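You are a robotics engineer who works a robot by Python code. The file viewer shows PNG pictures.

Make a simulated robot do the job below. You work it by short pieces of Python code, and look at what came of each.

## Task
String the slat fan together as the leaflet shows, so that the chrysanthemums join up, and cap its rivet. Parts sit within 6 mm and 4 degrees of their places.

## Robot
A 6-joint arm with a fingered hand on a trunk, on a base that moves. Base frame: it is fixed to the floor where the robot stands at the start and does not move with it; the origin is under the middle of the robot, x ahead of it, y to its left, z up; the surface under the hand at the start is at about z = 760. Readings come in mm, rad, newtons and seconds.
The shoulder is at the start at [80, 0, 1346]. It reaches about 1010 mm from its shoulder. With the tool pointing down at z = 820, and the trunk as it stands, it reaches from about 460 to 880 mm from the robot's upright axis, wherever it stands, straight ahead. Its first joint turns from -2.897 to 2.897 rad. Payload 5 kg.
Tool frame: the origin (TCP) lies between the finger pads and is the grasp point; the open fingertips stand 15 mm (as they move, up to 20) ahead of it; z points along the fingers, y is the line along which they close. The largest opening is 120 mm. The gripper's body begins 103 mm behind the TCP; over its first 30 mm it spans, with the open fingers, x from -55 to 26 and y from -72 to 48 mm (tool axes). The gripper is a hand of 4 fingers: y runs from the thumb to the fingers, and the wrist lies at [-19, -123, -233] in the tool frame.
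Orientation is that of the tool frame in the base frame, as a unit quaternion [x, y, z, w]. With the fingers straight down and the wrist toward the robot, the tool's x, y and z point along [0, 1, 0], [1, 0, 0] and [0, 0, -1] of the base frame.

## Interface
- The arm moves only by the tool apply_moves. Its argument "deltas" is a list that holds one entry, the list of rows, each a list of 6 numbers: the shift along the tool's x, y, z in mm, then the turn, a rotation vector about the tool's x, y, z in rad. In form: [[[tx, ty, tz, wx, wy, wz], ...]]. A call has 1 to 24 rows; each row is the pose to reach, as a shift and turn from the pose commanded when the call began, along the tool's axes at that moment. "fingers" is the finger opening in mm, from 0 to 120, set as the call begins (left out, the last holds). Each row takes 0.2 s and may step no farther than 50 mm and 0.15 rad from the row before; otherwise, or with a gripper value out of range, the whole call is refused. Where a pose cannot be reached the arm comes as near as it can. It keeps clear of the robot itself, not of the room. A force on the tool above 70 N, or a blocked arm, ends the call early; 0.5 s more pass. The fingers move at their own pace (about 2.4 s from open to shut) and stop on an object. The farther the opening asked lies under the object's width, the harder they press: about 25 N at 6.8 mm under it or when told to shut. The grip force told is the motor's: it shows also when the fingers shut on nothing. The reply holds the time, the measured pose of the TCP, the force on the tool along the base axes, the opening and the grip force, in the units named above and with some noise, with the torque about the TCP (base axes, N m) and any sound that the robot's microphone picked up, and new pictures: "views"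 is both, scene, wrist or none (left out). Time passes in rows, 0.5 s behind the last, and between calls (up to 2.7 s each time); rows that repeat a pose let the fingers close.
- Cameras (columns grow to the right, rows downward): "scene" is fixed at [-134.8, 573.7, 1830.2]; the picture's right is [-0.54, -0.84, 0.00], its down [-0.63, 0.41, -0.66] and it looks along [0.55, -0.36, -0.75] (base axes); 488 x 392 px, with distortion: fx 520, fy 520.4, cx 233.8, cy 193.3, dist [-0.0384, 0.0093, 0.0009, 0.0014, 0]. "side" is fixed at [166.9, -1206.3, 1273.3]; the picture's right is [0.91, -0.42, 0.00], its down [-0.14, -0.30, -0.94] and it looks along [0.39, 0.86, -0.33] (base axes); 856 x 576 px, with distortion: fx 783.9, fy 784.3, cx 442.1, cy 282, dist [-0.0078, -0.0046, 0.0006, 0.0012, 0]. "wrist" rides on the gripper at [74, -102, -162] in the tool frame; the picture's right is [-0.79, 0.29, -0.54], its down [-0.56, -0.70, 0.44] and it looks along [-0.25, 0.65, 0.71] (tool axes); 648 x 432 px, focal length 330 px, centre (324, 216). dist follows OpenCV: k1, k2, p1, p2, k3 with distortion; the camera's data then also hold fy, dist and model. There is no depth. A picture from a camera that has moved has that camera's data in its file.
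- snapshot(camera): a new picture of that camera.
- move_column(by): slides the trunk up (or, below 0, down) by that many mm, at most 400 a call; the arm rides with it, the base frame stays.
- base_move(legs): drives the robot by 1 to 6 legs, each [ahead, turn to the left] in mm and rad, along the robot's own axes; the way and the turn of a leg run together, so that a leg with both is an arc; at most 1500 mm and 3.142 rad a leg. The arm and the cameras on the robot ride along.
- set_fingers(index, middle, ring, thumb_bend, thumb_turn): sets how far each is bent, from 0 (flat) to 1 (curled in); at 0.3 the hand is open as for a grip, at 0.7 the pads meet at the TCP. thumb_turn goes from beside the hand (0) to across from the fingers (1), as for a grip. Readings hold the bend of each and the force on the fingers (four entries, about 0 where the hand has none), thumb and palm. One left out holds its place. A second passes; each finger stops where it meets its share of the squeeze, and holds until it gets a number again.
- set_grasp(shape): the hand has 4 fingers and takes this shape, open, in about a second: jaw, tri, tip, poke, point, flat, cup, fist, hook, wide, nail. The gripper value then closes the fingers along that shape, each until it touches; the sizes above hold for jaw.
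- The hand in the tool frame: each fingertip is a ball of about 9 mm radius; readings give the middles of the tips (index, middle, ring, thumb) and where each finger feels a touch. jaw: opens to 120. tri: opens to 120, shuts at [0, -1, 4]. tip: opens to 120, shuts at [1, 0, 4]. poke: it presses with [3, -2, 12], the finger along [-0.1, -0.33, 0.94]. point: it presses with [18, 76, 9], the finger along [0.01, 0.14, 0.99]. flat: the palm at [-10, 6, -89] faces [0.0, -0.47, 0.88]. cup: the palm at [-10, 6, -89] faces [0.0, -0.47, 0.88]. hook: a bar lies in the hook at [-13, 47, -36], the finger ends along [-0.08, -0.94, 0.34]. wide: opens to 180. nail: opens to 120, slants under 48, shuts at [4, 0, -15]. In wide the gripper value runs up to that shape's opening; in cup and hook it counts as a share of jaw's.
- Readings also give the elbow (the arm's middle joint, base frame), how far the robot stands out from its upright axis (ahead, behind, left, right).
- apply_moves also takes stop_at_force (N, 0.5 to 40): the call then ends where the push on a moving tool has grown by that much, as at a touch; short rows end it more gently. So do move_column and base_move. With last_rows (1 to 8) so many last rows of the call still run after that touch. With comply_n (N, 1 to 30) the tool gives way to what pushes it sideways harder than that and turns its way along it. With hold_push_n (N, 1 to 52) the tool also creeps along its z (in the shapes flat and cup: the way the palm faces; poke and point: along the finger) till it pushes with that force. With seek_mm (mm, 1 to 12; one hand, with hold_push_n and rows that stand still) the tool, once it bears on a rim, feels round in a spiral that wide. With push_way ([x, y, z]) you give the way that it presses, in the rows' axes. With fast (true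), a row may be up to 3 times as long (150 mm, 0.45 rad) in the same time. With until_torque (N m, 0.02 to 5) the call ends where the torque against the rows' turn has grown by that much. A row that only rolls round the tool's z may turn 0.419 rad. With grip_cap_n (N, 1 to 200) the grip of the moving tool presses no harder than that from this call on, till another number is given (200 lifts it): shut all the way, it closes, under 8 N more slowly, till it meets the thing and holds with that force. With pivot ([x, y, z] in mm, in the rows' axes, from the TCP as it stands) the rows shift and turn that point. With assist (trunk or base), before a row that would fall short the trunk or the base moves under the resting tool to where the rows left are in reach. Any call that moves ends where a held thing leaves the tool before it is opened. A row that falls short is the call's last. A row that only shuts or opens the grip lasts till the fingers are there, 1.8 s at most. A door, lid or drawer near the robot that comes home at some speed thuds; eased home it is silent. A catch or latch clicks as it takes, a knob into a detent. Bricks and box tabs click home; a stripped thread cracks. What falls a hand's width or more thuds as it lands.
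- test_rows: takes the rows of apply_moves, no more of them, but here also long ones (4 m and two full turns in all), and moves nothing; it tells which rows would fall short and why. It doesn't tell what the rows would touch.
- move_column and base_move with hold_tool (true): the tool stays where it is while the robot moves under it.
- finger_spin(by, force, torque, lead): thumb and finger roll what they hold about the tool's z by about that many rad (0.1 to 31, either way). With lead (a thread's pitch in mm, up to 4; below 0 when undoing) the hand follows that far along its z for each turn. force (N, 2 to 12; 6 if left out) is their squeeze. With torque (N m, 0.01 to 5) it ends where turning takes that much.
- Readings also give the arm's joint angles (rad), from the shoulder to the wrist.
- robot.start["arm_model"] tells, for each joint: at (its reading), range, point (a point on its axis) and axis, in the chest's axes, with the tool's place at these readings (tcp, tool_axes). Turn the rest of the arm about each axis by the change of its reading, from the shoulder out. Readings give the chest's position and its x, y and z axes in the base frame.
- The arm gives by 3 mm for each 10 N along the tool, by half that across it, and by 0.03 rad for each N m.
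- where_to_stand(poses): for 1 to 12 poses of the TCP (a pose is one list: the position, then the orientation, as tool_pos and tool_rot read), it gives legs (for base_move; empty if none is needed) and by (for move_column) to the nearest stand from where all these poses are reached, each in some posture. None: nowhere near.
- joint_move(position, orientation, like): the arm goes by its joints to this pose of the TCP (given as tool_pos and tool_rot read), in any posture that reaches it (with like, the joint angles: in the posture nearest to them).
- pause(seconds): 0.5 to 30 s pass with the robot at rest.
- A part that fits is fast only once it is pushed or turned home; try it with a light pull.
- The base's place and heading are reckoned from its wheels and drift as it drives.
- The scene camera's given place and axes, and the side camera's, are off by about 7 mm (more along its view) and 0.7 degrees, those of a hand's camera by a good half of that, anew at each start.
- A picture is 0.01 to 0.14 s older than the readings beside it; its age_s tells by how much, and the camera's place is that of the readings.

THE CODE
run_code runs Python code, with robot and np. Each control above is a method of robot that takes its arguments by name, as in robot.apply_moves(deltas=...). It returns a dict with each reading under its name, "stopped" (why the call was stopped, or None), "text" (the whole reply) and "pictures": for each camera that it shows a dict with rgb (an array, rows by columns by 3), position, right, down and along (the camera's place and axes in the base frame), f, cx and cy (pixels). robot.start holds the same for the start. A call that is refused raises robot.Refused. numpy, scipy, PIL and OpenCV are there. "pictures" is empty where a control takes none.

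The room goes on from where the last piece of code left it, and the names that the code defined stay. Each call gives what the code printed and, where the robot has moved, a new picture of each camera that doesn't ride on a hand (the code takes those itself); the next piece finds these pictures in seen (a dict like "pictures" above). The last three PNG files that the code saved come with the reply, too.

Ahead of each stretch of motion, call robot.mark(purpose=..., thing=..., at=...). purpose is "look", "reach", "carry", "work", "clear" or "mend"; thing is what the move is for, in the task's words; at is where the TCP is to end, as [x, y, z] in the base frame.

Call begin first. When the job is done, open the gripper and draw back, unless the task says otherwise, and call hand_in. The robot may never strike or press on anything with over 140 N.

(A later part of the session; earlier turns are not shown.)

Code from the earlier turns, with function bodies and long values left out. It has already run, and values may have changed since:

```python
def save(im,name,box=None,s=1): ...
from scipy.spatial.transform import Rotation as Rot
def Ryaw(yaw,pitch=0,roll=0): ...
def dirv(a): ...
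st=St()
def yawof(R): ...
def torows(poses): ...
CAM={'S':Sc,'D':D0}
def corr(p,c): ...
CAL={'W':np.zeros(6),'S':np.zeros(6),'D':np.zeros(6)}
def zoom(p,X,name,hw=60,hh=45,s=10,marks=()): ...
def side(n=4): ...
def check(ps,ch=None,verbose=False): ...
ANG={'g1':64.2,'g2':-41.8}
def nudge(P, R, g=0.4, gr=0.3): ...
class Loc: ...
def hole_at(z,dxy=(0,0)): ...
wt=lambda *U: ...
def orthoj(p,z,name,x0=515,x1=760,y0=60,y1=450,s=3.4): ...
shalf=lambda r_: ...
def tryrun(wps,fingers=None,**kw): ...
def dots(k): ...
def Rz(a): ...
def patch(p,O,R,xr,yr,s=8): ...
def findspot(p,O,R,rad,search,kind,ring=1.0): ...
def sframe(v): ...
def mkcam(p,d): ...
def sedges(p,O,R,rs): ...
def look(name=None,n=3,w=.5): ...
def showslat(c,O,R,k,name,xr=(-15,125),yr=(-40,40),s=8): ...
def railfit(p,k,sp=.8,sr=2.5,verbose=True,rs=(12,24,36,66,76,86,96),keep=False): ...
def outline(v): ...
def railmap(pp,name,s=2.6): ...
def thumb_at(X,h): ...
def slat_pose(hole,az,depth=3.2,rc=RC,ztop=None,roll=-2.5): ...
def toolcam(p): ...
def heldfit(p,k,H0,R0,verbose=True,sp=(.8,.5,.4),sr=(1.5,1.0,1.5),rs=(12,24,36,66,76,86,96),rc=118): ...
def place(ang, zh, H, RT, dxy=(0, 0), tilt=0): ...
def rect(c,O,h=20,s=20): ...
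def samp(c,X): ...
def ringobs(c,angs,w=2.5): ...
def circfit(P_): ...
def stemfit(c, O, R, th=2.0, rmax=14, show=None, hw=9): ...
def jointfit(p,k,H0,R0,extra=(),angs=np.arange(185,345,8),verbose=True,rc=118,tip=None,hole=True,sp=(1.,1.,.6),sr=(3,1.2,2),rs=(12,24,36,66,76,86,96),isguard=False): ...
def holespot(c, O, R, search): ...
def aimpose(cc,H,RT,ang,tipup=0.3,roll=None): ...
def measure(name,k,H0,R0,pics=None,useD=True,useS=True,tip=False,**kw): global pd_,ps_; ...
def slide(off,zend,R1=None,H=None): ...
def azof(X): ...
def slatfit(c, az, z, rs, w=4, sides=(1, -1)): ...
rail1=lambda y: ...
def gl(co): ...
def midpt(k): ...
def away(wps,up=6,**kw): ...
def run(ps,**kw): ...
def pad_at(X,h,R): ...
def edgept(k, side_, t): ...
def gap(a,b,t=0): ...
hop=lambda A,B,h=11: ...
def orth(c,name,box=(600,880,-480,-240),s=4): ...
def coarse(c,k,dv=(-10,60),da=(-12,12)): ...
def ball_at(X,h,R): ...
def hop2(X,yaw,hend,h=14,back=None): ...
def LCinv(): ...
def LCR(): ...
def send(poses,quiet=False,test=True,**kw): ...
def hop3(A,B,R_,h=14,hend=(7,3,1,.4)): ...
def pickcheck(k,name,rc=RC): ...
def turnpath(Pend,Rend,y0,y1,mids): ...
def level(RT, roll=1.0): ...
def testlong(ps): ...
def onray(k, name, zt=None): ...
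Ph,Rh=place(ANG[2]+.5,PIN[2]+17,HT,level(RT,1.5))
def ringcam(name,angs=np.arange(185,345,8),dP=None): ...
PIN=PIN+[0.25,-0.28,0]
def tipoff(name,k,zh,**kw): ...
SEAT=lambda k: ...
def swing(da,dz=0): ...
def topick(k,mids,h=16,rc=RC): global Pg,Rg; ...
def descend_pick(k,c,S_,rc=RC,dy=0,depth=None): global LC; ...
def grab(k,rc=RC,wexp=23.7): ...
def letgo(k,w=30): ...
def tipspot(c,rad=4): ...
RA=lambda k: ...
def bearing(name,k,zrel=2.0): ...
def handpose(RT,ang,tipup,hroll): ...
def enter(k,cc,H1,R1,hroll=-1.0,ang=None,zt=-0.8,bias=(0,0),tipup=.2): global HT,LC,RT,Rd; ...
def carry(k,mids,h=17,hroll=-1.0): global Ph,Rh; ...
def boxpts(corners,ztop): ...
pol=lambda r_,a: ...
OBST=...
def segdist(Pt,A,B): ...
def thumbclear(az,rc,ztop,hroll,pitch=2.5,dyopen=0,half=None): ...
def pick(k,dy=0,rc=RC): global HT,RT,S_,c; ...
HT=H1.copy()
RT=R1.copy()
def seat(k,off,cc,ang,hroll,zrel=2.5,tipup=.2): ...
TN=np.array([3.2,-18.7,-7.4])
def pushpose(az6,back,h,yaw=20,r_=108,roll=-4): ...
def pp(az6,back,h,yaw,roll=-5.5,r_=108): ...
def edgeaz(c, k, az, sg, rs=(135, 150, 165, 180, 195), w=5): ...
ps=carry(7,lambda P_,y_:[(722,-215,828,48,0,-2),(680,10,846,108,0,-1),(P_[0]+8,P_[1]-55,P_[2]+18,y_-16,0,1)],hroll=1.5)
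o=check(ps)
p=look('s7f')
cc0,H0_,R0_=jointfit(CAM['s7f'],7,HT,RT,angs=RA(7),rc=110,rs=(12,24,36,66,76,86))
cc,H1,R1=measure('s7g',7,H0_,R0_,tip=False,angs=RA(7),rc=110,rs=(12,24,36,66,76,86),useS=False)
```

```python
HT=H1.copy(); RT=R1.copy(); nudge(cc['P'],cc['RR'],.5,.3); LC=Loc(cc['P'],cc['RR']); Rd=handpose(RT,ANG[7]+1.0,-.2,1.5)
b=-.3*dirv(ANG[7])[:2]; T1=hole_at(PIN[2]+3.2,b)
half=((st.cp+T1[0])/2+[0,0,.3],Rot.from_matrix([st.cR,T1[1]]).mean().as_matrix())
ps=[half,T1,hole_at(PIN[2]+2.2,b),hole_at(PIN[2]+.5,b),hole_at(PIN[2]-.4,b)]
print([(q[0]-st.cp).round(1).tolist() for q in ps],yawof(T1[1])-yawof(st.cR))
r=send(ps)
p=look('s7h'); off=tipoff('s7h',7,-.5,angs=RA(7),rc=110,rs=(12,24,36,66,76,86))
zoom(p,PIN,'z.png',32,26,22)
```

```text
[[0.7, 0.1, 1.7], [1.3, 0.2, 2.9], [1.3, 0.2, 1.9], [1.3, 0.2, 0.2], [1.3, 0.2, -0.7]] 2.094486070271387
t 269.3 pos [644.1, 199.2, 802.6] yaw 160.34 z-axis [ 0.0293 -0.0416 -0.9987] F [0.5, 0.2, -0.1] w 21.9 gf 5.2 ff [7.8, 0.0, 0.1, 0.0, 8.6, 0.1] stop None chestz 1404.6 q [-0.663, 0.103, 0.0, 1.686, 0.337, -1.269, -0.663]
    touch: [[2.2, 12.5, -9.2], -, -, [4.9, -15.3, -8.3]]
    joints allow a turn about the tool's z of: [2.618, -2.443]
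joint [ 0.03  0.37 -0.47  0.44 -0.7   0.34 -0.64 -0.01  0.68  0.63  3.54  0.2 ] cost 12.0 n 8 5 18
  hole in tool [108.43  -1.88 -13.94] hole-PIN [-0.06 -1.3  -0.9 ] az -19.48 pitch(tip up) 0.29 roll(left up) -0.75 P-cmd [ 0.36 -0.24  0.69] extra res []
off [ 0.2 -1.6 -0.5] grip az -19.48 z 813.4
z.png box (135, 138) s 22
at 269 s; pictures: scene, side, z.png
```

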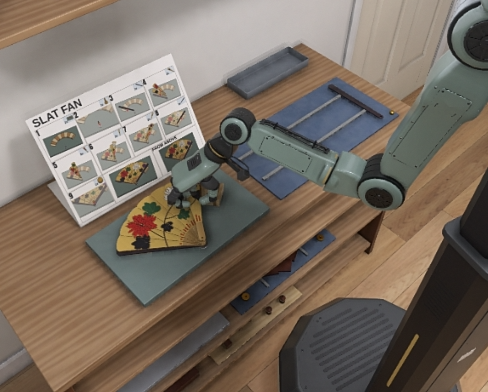

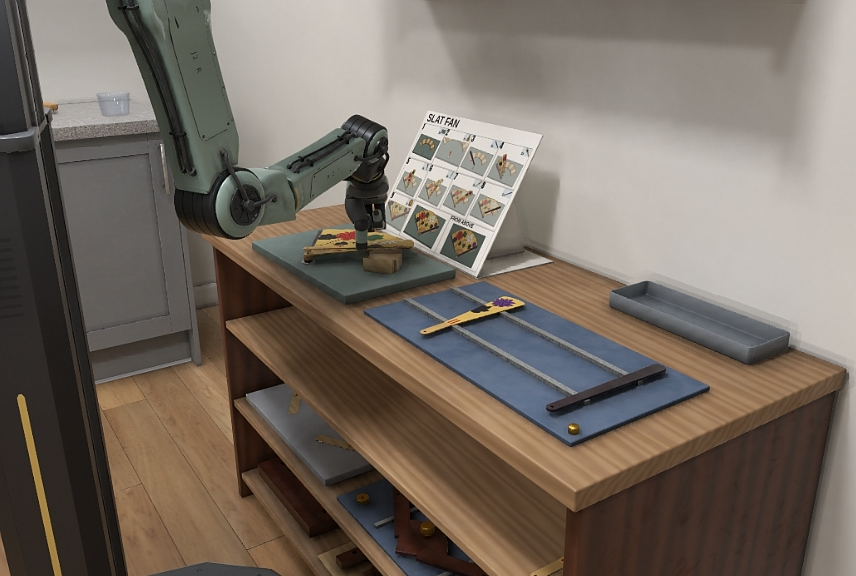

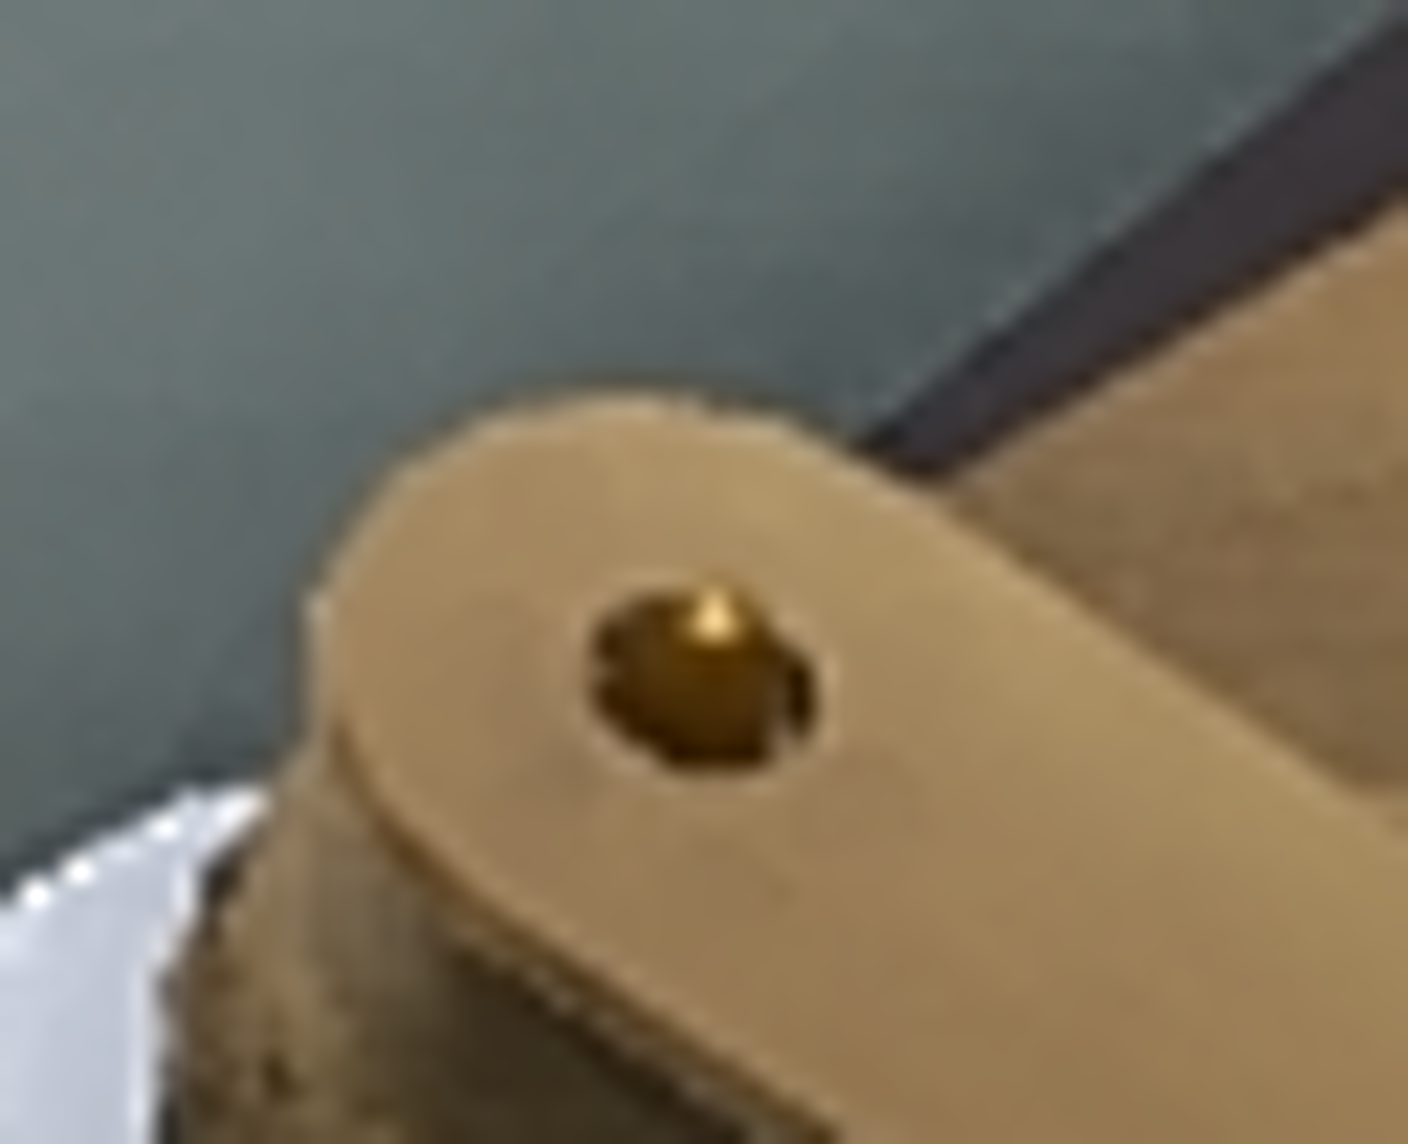

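```python
cc0,H0_,R0_=jointfit(CAM['s7h'],7,HT,RT,angs=RA(7),rc=110,rs=(12,24,36,66,76,86),verbose=False)
cc,H1,R1=measure('s7j',7,H0_,R0_,tip=True,angs=RA(7),rc=110,rs=(12,24,36,66,76,86),useS=False)
Hw=cc['P']+cc['RR']@H1; print(Hw-PIN)
```

```text
joint [ 0.    0.01 -0.01  0.25 -0.02 -0.   -0.65 -0.03  0.69  0.63  3.59  0.21] cost 11.6 n 8 6 18
  hole in tool [108.46  -1.72 -13.63] hole-PIN [-0.02 -1.17 -1.21] az -19.65 pitch(tip up) 0.63 roll(left up) -0.62 P-cmd [ 0.35 -0.25  0.7 ] extra res []
   side [-1.0000e-01  8.9000e-01  1.6400e+00  1.2983e+02 -1.0090e+01] 12.2
   scene [ -0.71   5.96   4.66 219.99 -45.25] 5.4
[-0.02086017 -1.16591893 -1.20737713]
at 269 s; pictures: z.png
```

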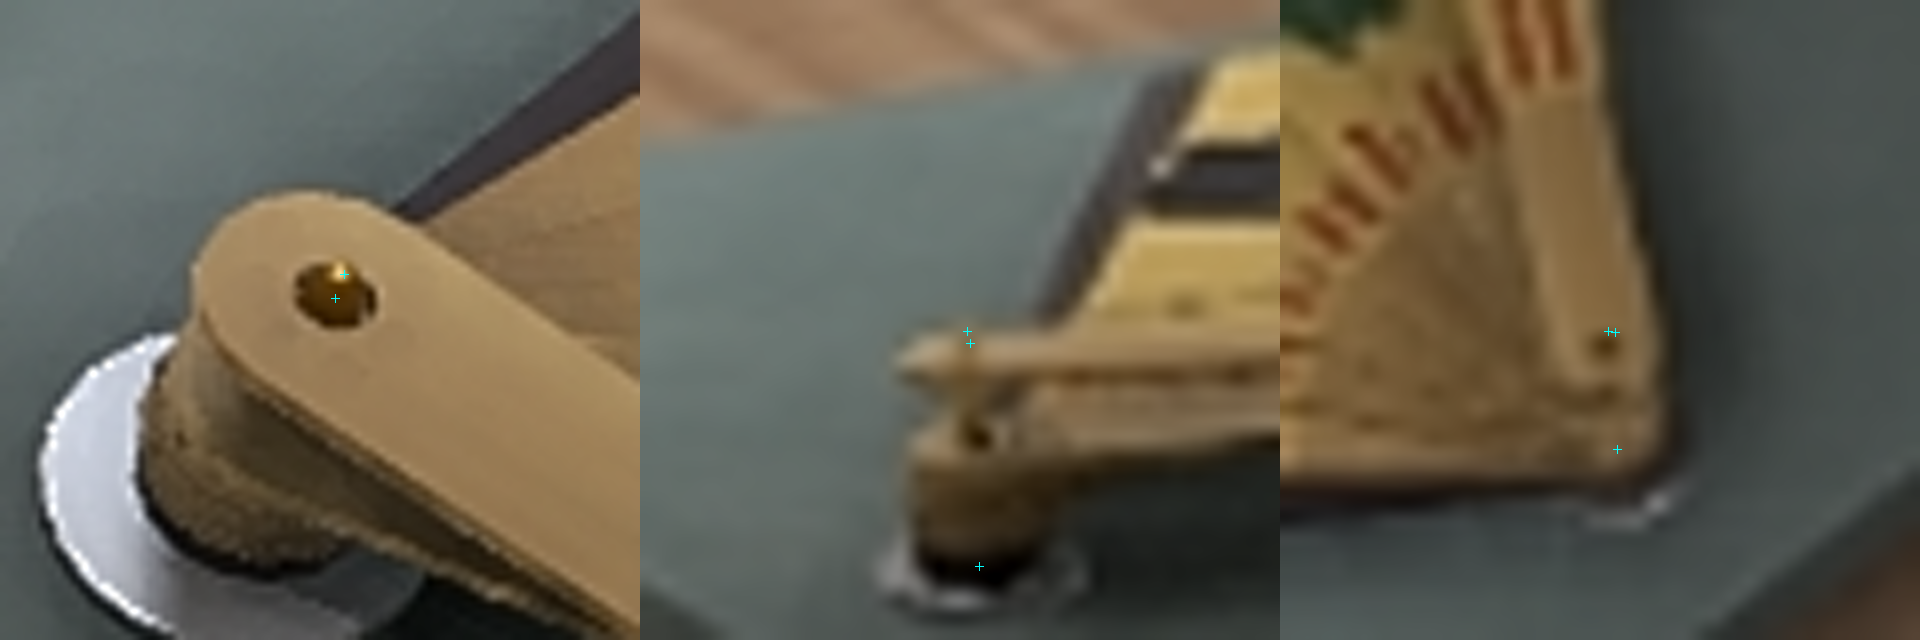

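```python
HT=H1.copy(); RT=R1.copy()
ab=seat(7,np.array([0,-.6,-1.8]),cc,ANG[7]+1.0,2.0,zrel=3.2,tipup=.3); print(ab)
p=corr(CAM['s7i'],CAL['W']); cc2,H2,R2=jointfit(CAM['s7i'],7,HT,RT,angs=RA(7),rc=110,rs=(12,24,36,66,76,86),hole=False)
G=cc2['P']+cc2['RR']@(H2+110*R2[:,0]); print('grip top z',G[2],'az',azof(G))
```

```text
t 271.0 pos [643.3, 199.1, 793.5] yaw 159.76 z-axis [ 0.0234 -0.0509 -0.9984] F [0.0, -0.8, 0.6] w 19.4 gf 5.3 ff [0.1, 0.0, 0.0, 0.0, 0.0, 0.1] stop None chestz 1404.6 q [-0.665, 0.103, 0.0, 1.662, 0.33, -1.251, -0.658]
    joints allow a turn about the tool's z of: [2.793, -2.443]
right edge offsets [0.1, -0.7, 0.6, 1.7, 2.0, 2.3, 2.6] hub -0.58 slope 2.11 deg; offset at r=126: 4.1, r=186: 6.3
(np.float64(-0.577606038663836), np.float64(0.03675523041389896))
joint [ 0.18  0.3   0.12 -0.94 -0.36  0.29 -1.25 -0.16  0.04  0.06  0.17  0.42] cost 9.6 n 7 5 18
  hole in tool [108.29  -1.95 -13.05] hole-PIN [ -0.3   -0.66 -11.43] az -19.86 pitch(tip up) 0.98 roll(left up) -1.98 P-cmd [ 0.06 -0.   -0.18] extra res []
grip top z 804.2093029803151 az -20.337001760618417
at 271 s; pictures: scene, side, w.png
```

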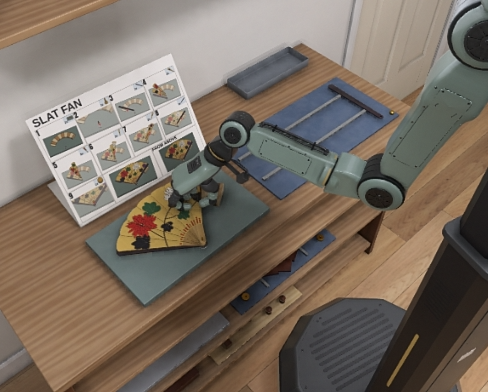

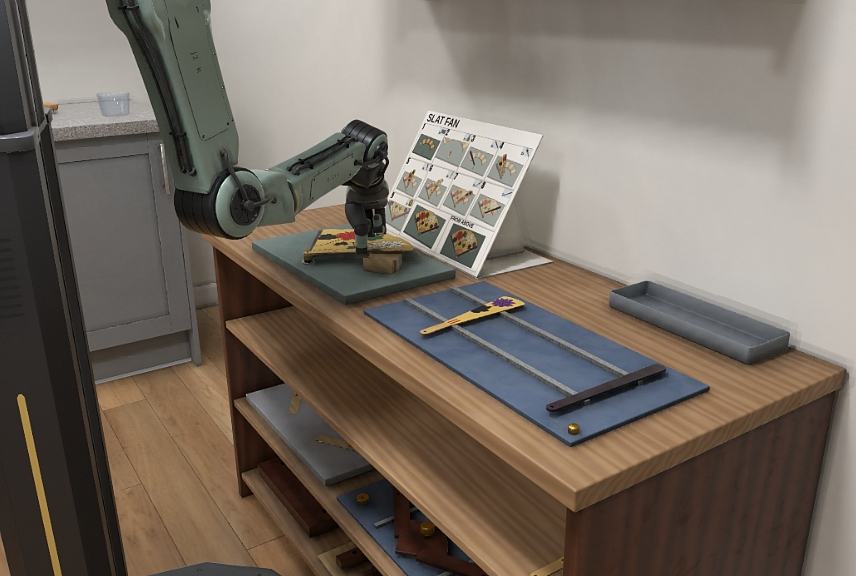

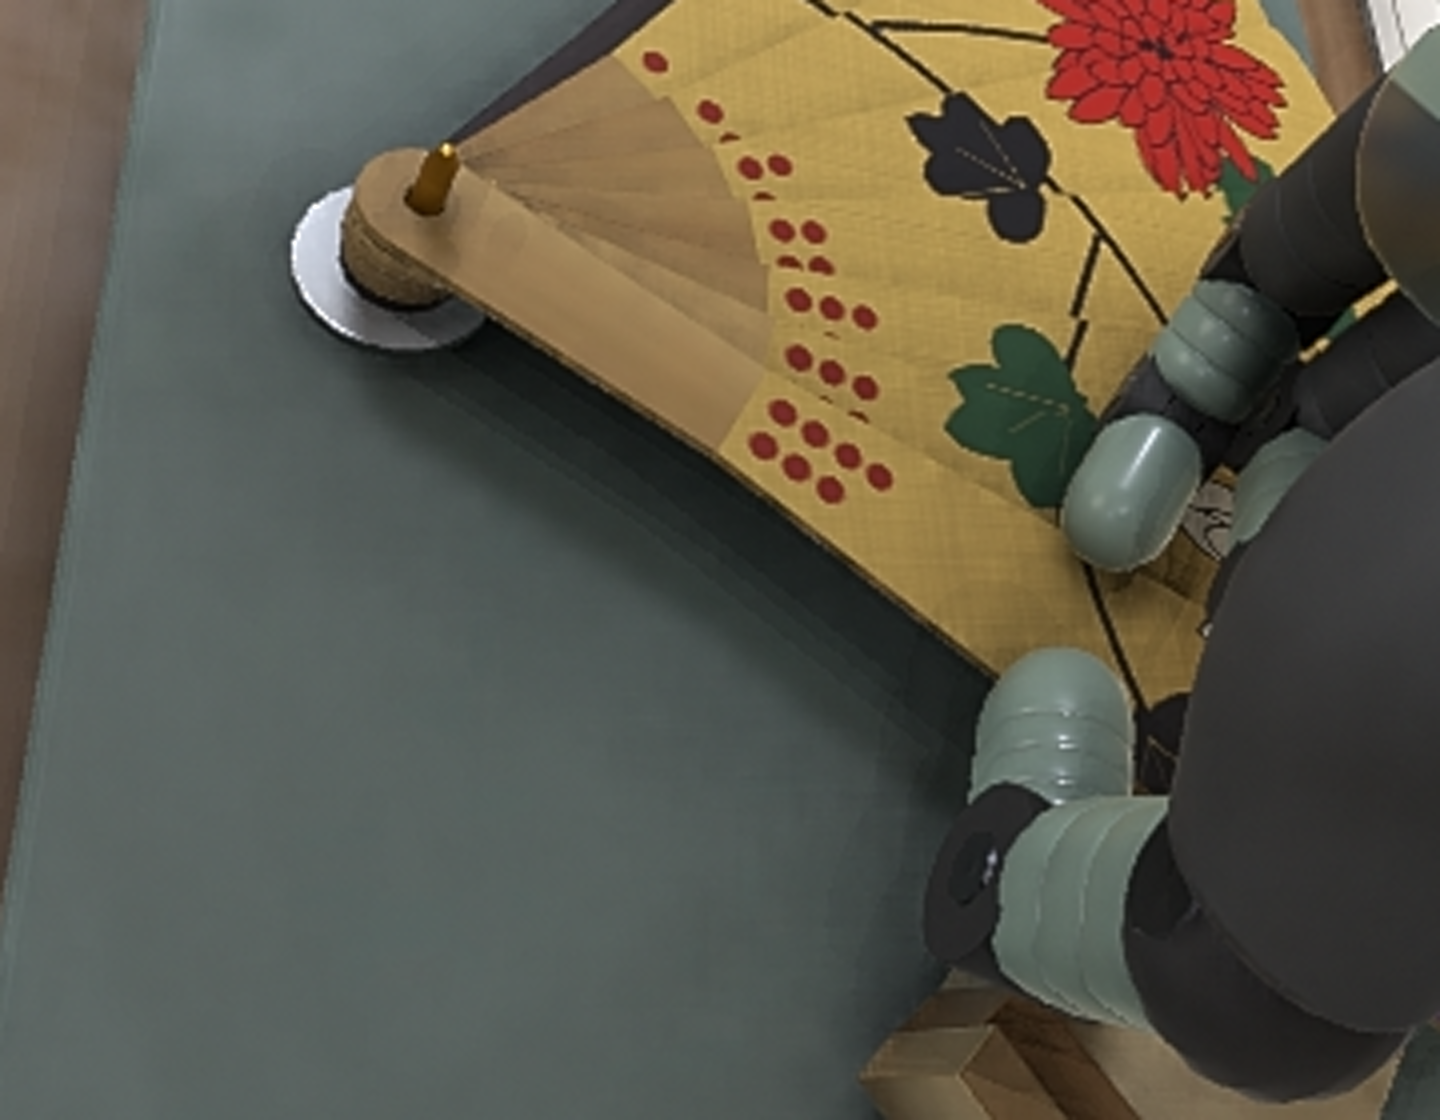

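```python
p=look('s7k'); save(p['rgb'],'w.png',(60,120,420,400),4); print(bearing('s7k',7,0))
c7=ringcam('s7k',RA(7)); orthoj(c7,SEAT(7),'o.png')
sd=side(); zoom(sd,PIN+120*dirv(-25)-[0,0,12],'z.png',75,32,10)
print(slatfit(c7,-20,SEAT(7),(20,35,50,65,80,92),sides=(-1,)))
```

```text
right edge offsets [0.8, -0.1, 1.3, 2.4, 2.7, 2.8, 2.0] hub 0.24 slope 1.93 deg; offset at r=126: 4.5, r=186: 6.5
(np.float64(0.23754198366474655), np.float64(0.03359961568326288))
z.png box (293, 220) s 10
{-1: [0.5, 0.5, 0.8, 1.1, 1.4, 1.6]}
at 271 s; pictures: w.png, o.png, z.png
```

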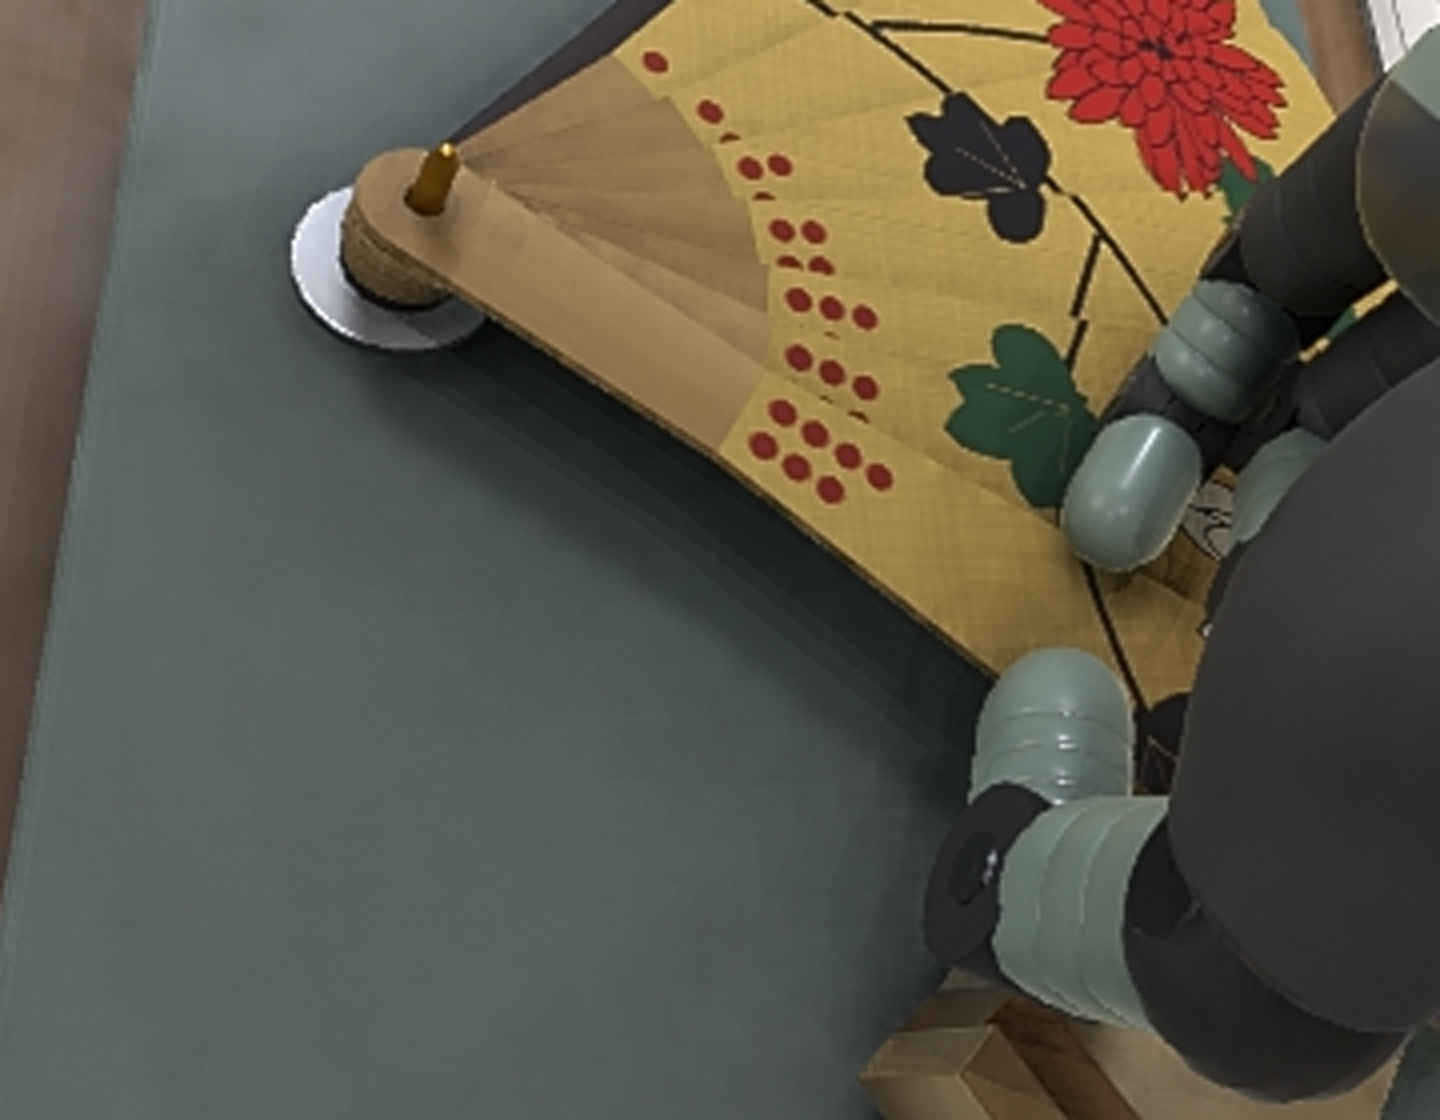

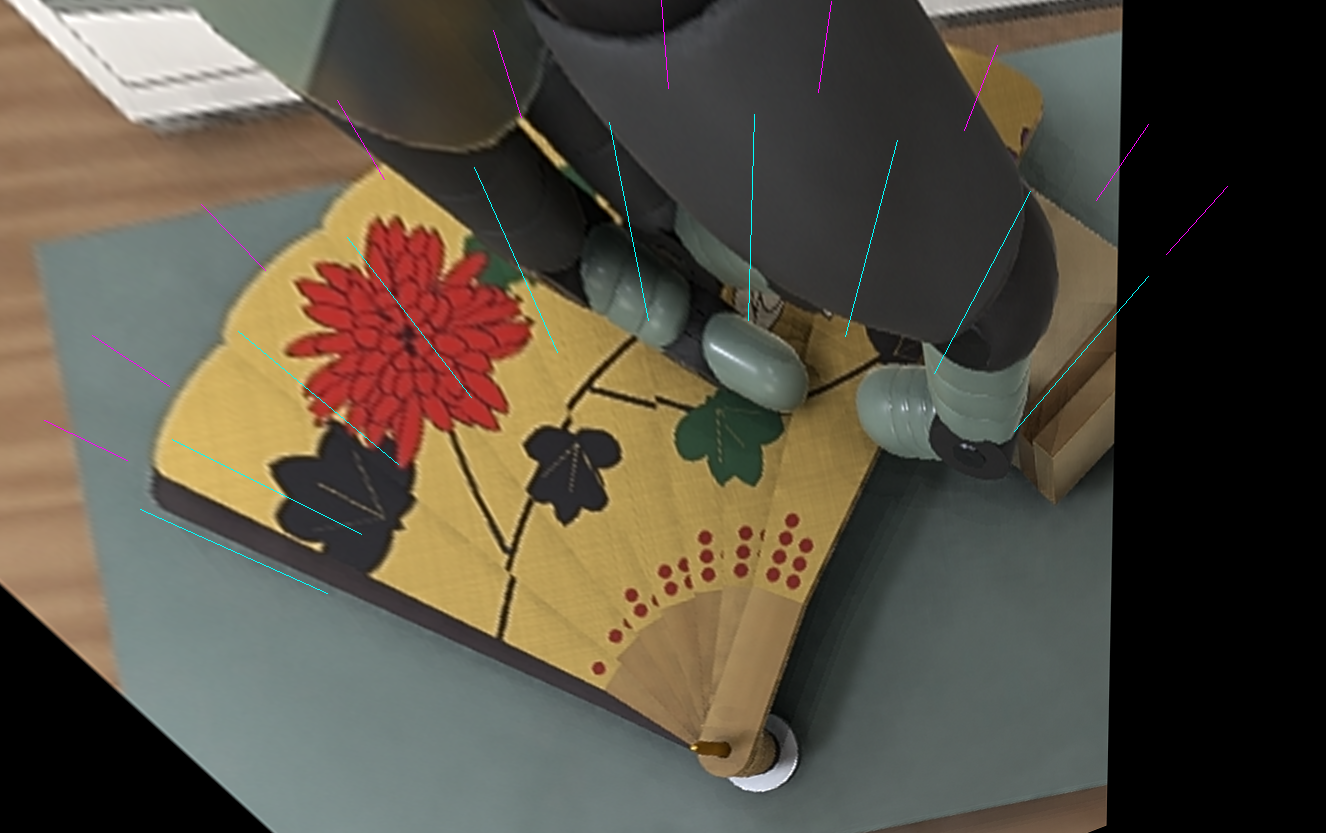

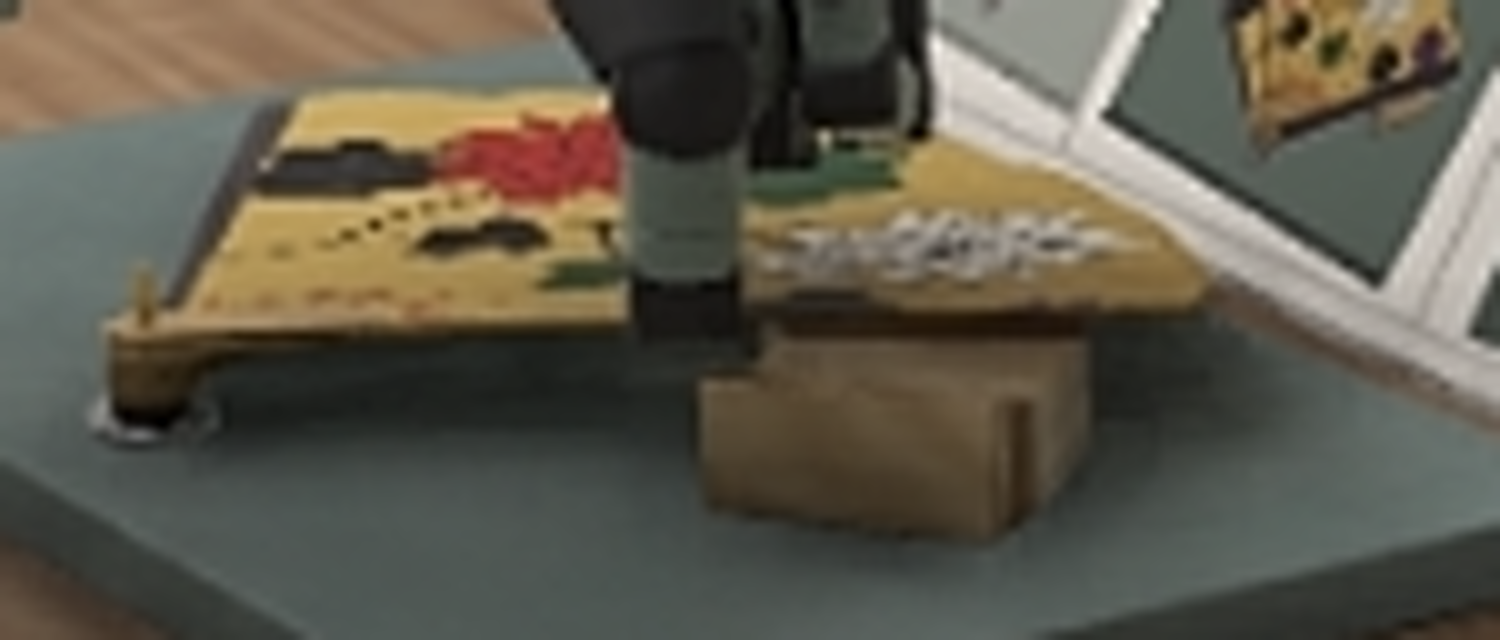

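```python
nudge(c7['P'],c7['RR'],.6,.4); LC=Loc(c7['P'],c7['RR'])
def push2(k,az,back,h,yaw,r_=103,roll=7):
    R=Ryaw(yaw,0,roll); E=PIN+Rz(az)@np.array([r_,shalf(r_),0]); n=dirv(az+6.6+90); X=E+n*back; X[2]=SEAT(k-1)+h
    cs=[TN*[1,-1,1]+[s*4.75,0,0] for s in (1,-1)]; cn=min(cs,key=lambda v:(R@v)@n)
    return X-R@cn,R
def tclear(P_,R,o=3.7):
    T=P_+R@np.array([3.5,-21.9-o,-16]); J=P_+R@np.array([1.3,-48.5-o,-21]); U=P_+R@np.array([4,-54-o,-55])
    return {nm:round(float(min(segdist(Pt,T,J),segdist(Pt,J,U))-10),1) for nm,Pt in OBST.items()}
for a,b,h in ((-19.3,3,8),(-19.3,3,.7),(-20.8,0,.7)):
    q=push2(7,a,b,h,158); print(q[0].round(1),(q[0]-c7['P']).round(1),tclear(*q)); 
print(tclear(c7['P'],c7['RR'],-1))
robot.mark(purpose='mend',thing='slat 7',at=push2(7,-20.8,0,.7,158)[0].tolist())
r=send([(st.cp+[0,0,2.5],st.cR),(st.cp+[0,0,6],st.cR)])
p=look('m5'); save(p['rgb'],'w.png',(60,120,420,400),4); print(bearing('m5',7,0), r['fingertips'])
```

```text
[634.  201.8 801.5] [-8.2  2.   8.1] {'stop': 15.3, 's9': 20.2, 's8': 21.9}
[634.  201.8 794.2] [-8.2  2.   0.8] {'stop': 10.2, 's9': 14.5, 's8': 16.8}
[632.7 196.2 794.2] [-9.5 -3.6  0.8] {'stop': 7.9, 's9': 12.9, 's8': 15.3}
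{'stop': 2.8, 's9': 6.1, 's8': 7.9}
t 271.9 pos [642.5, 198.9, 800.3] yaw 159.77 z-axis [ 0.0254 -0.0512 -0.9984] F [0.1, 0.2, -0.1] w 5.6 gf 5.2 ff [2.0, 0.0, 0.0, 0.0, 1.1, 0.0] stop None chestz 1404.6 q [-0.667, 0.105, 0.0, 1.679, 0.326, -1.269, -0.651]
    touch: [[2.8, 9.2, -6.2], -, -, [2.8, -13.5, -8.1]]
    joints allow a turn about the tool's z of: [2.618, -2.443]
right edge offsets [1.0, 2.6, 2.5, -3.5, 3.4, 3.4, 1.7] hub 0.53 slope 2.19 deg; offset at r=126: 5.3, r=186: 7.6
(np.float64(0.5312156334577055), np.float64(0.03821670092549193)) [[4.8, 8.7, -13.5], [-11.8, -4.1, -54.7], [-32.7, -7.8, -64.7], [2.9, -18.8, -17.5]]
at 272 s; pictures: scene, side, w.png
```

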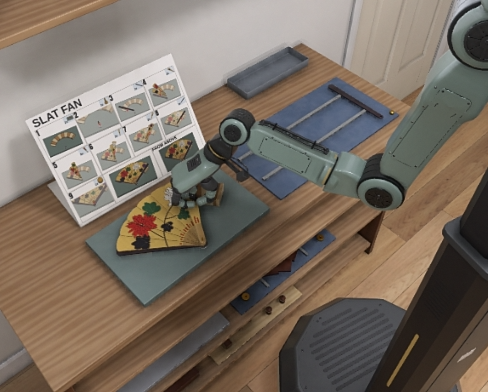

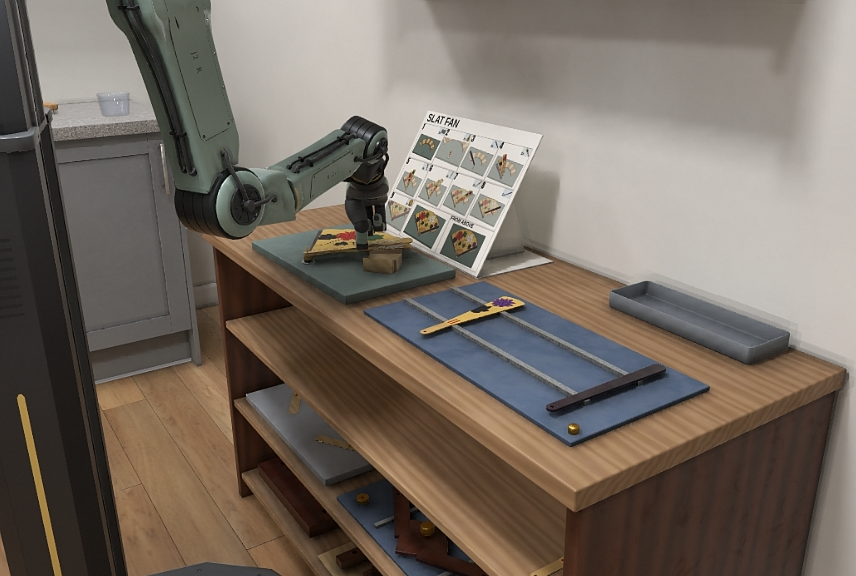

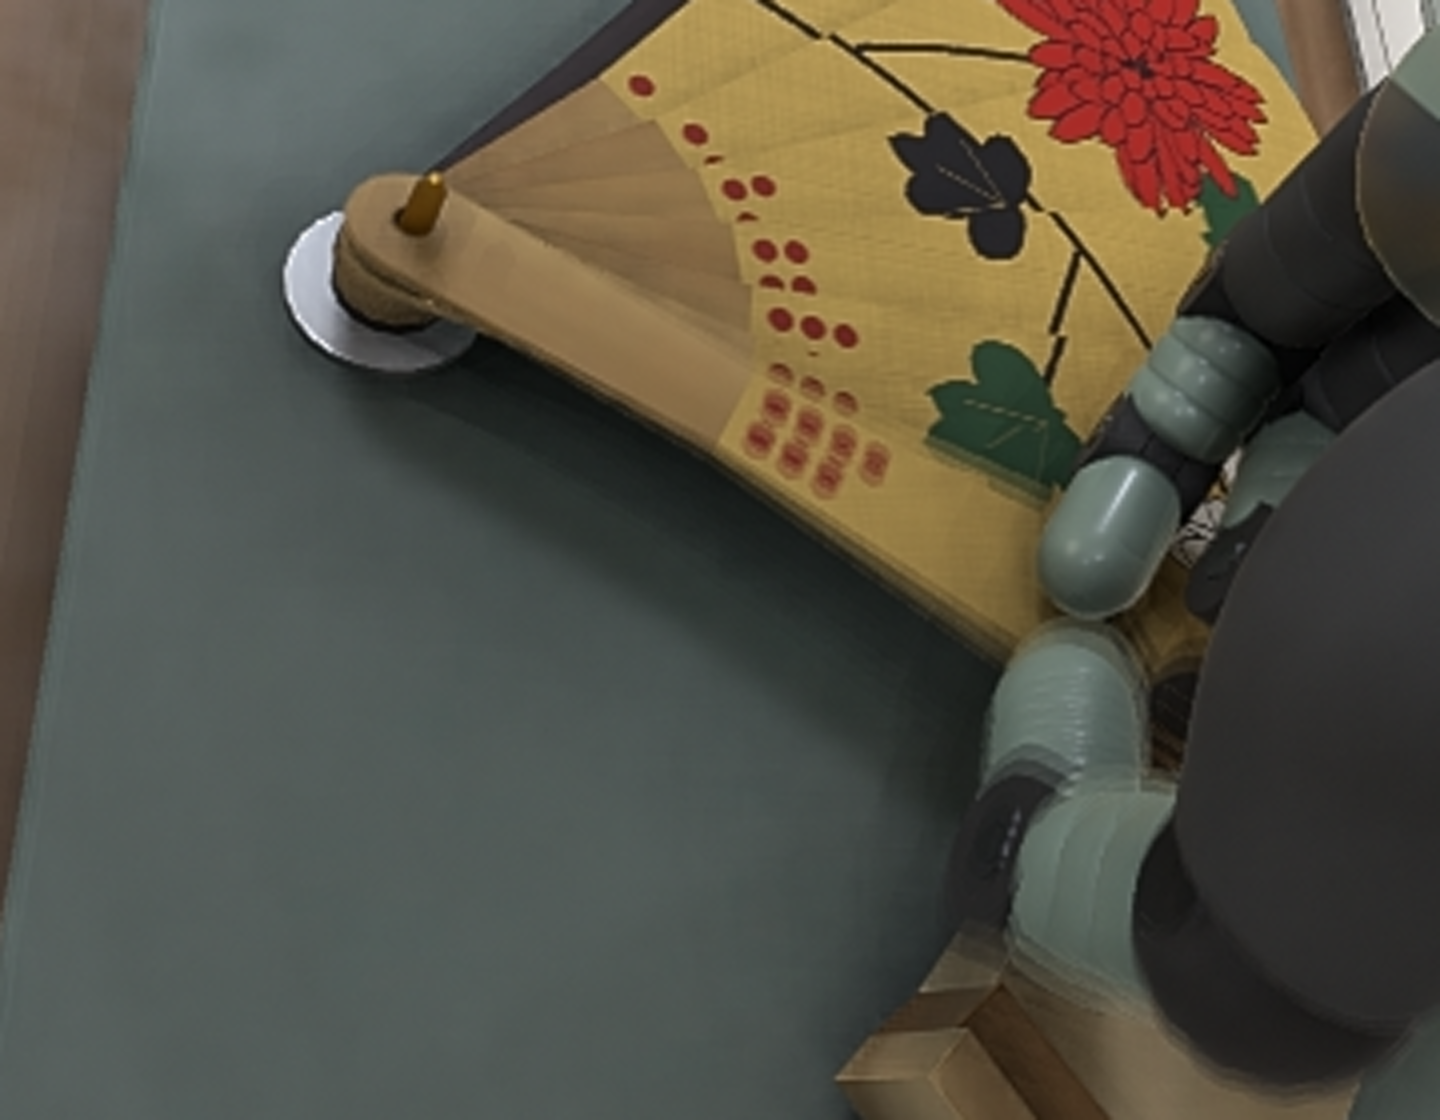

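```python
p=look('m6'); save(p['rgb'],'w.png',(60,120,420,400),4)
s=robot.snapshot(camera='wrist'); print({k:s[k] for k in s if k not in('pictures','text')})
c7=ringcam('m6',RA(7)); orthoj(c7,SEAT(7),'o.png')
sd=side(); zoom(sd,PIN+120*dirv(-25)-[0,0,12],'z.png',75,32,10)
```

```text
{'stopped': None, 'taken': ''}
z.png box (293, 220) s 10
at 272 s; pictures: w.png, o.png, z.png
```

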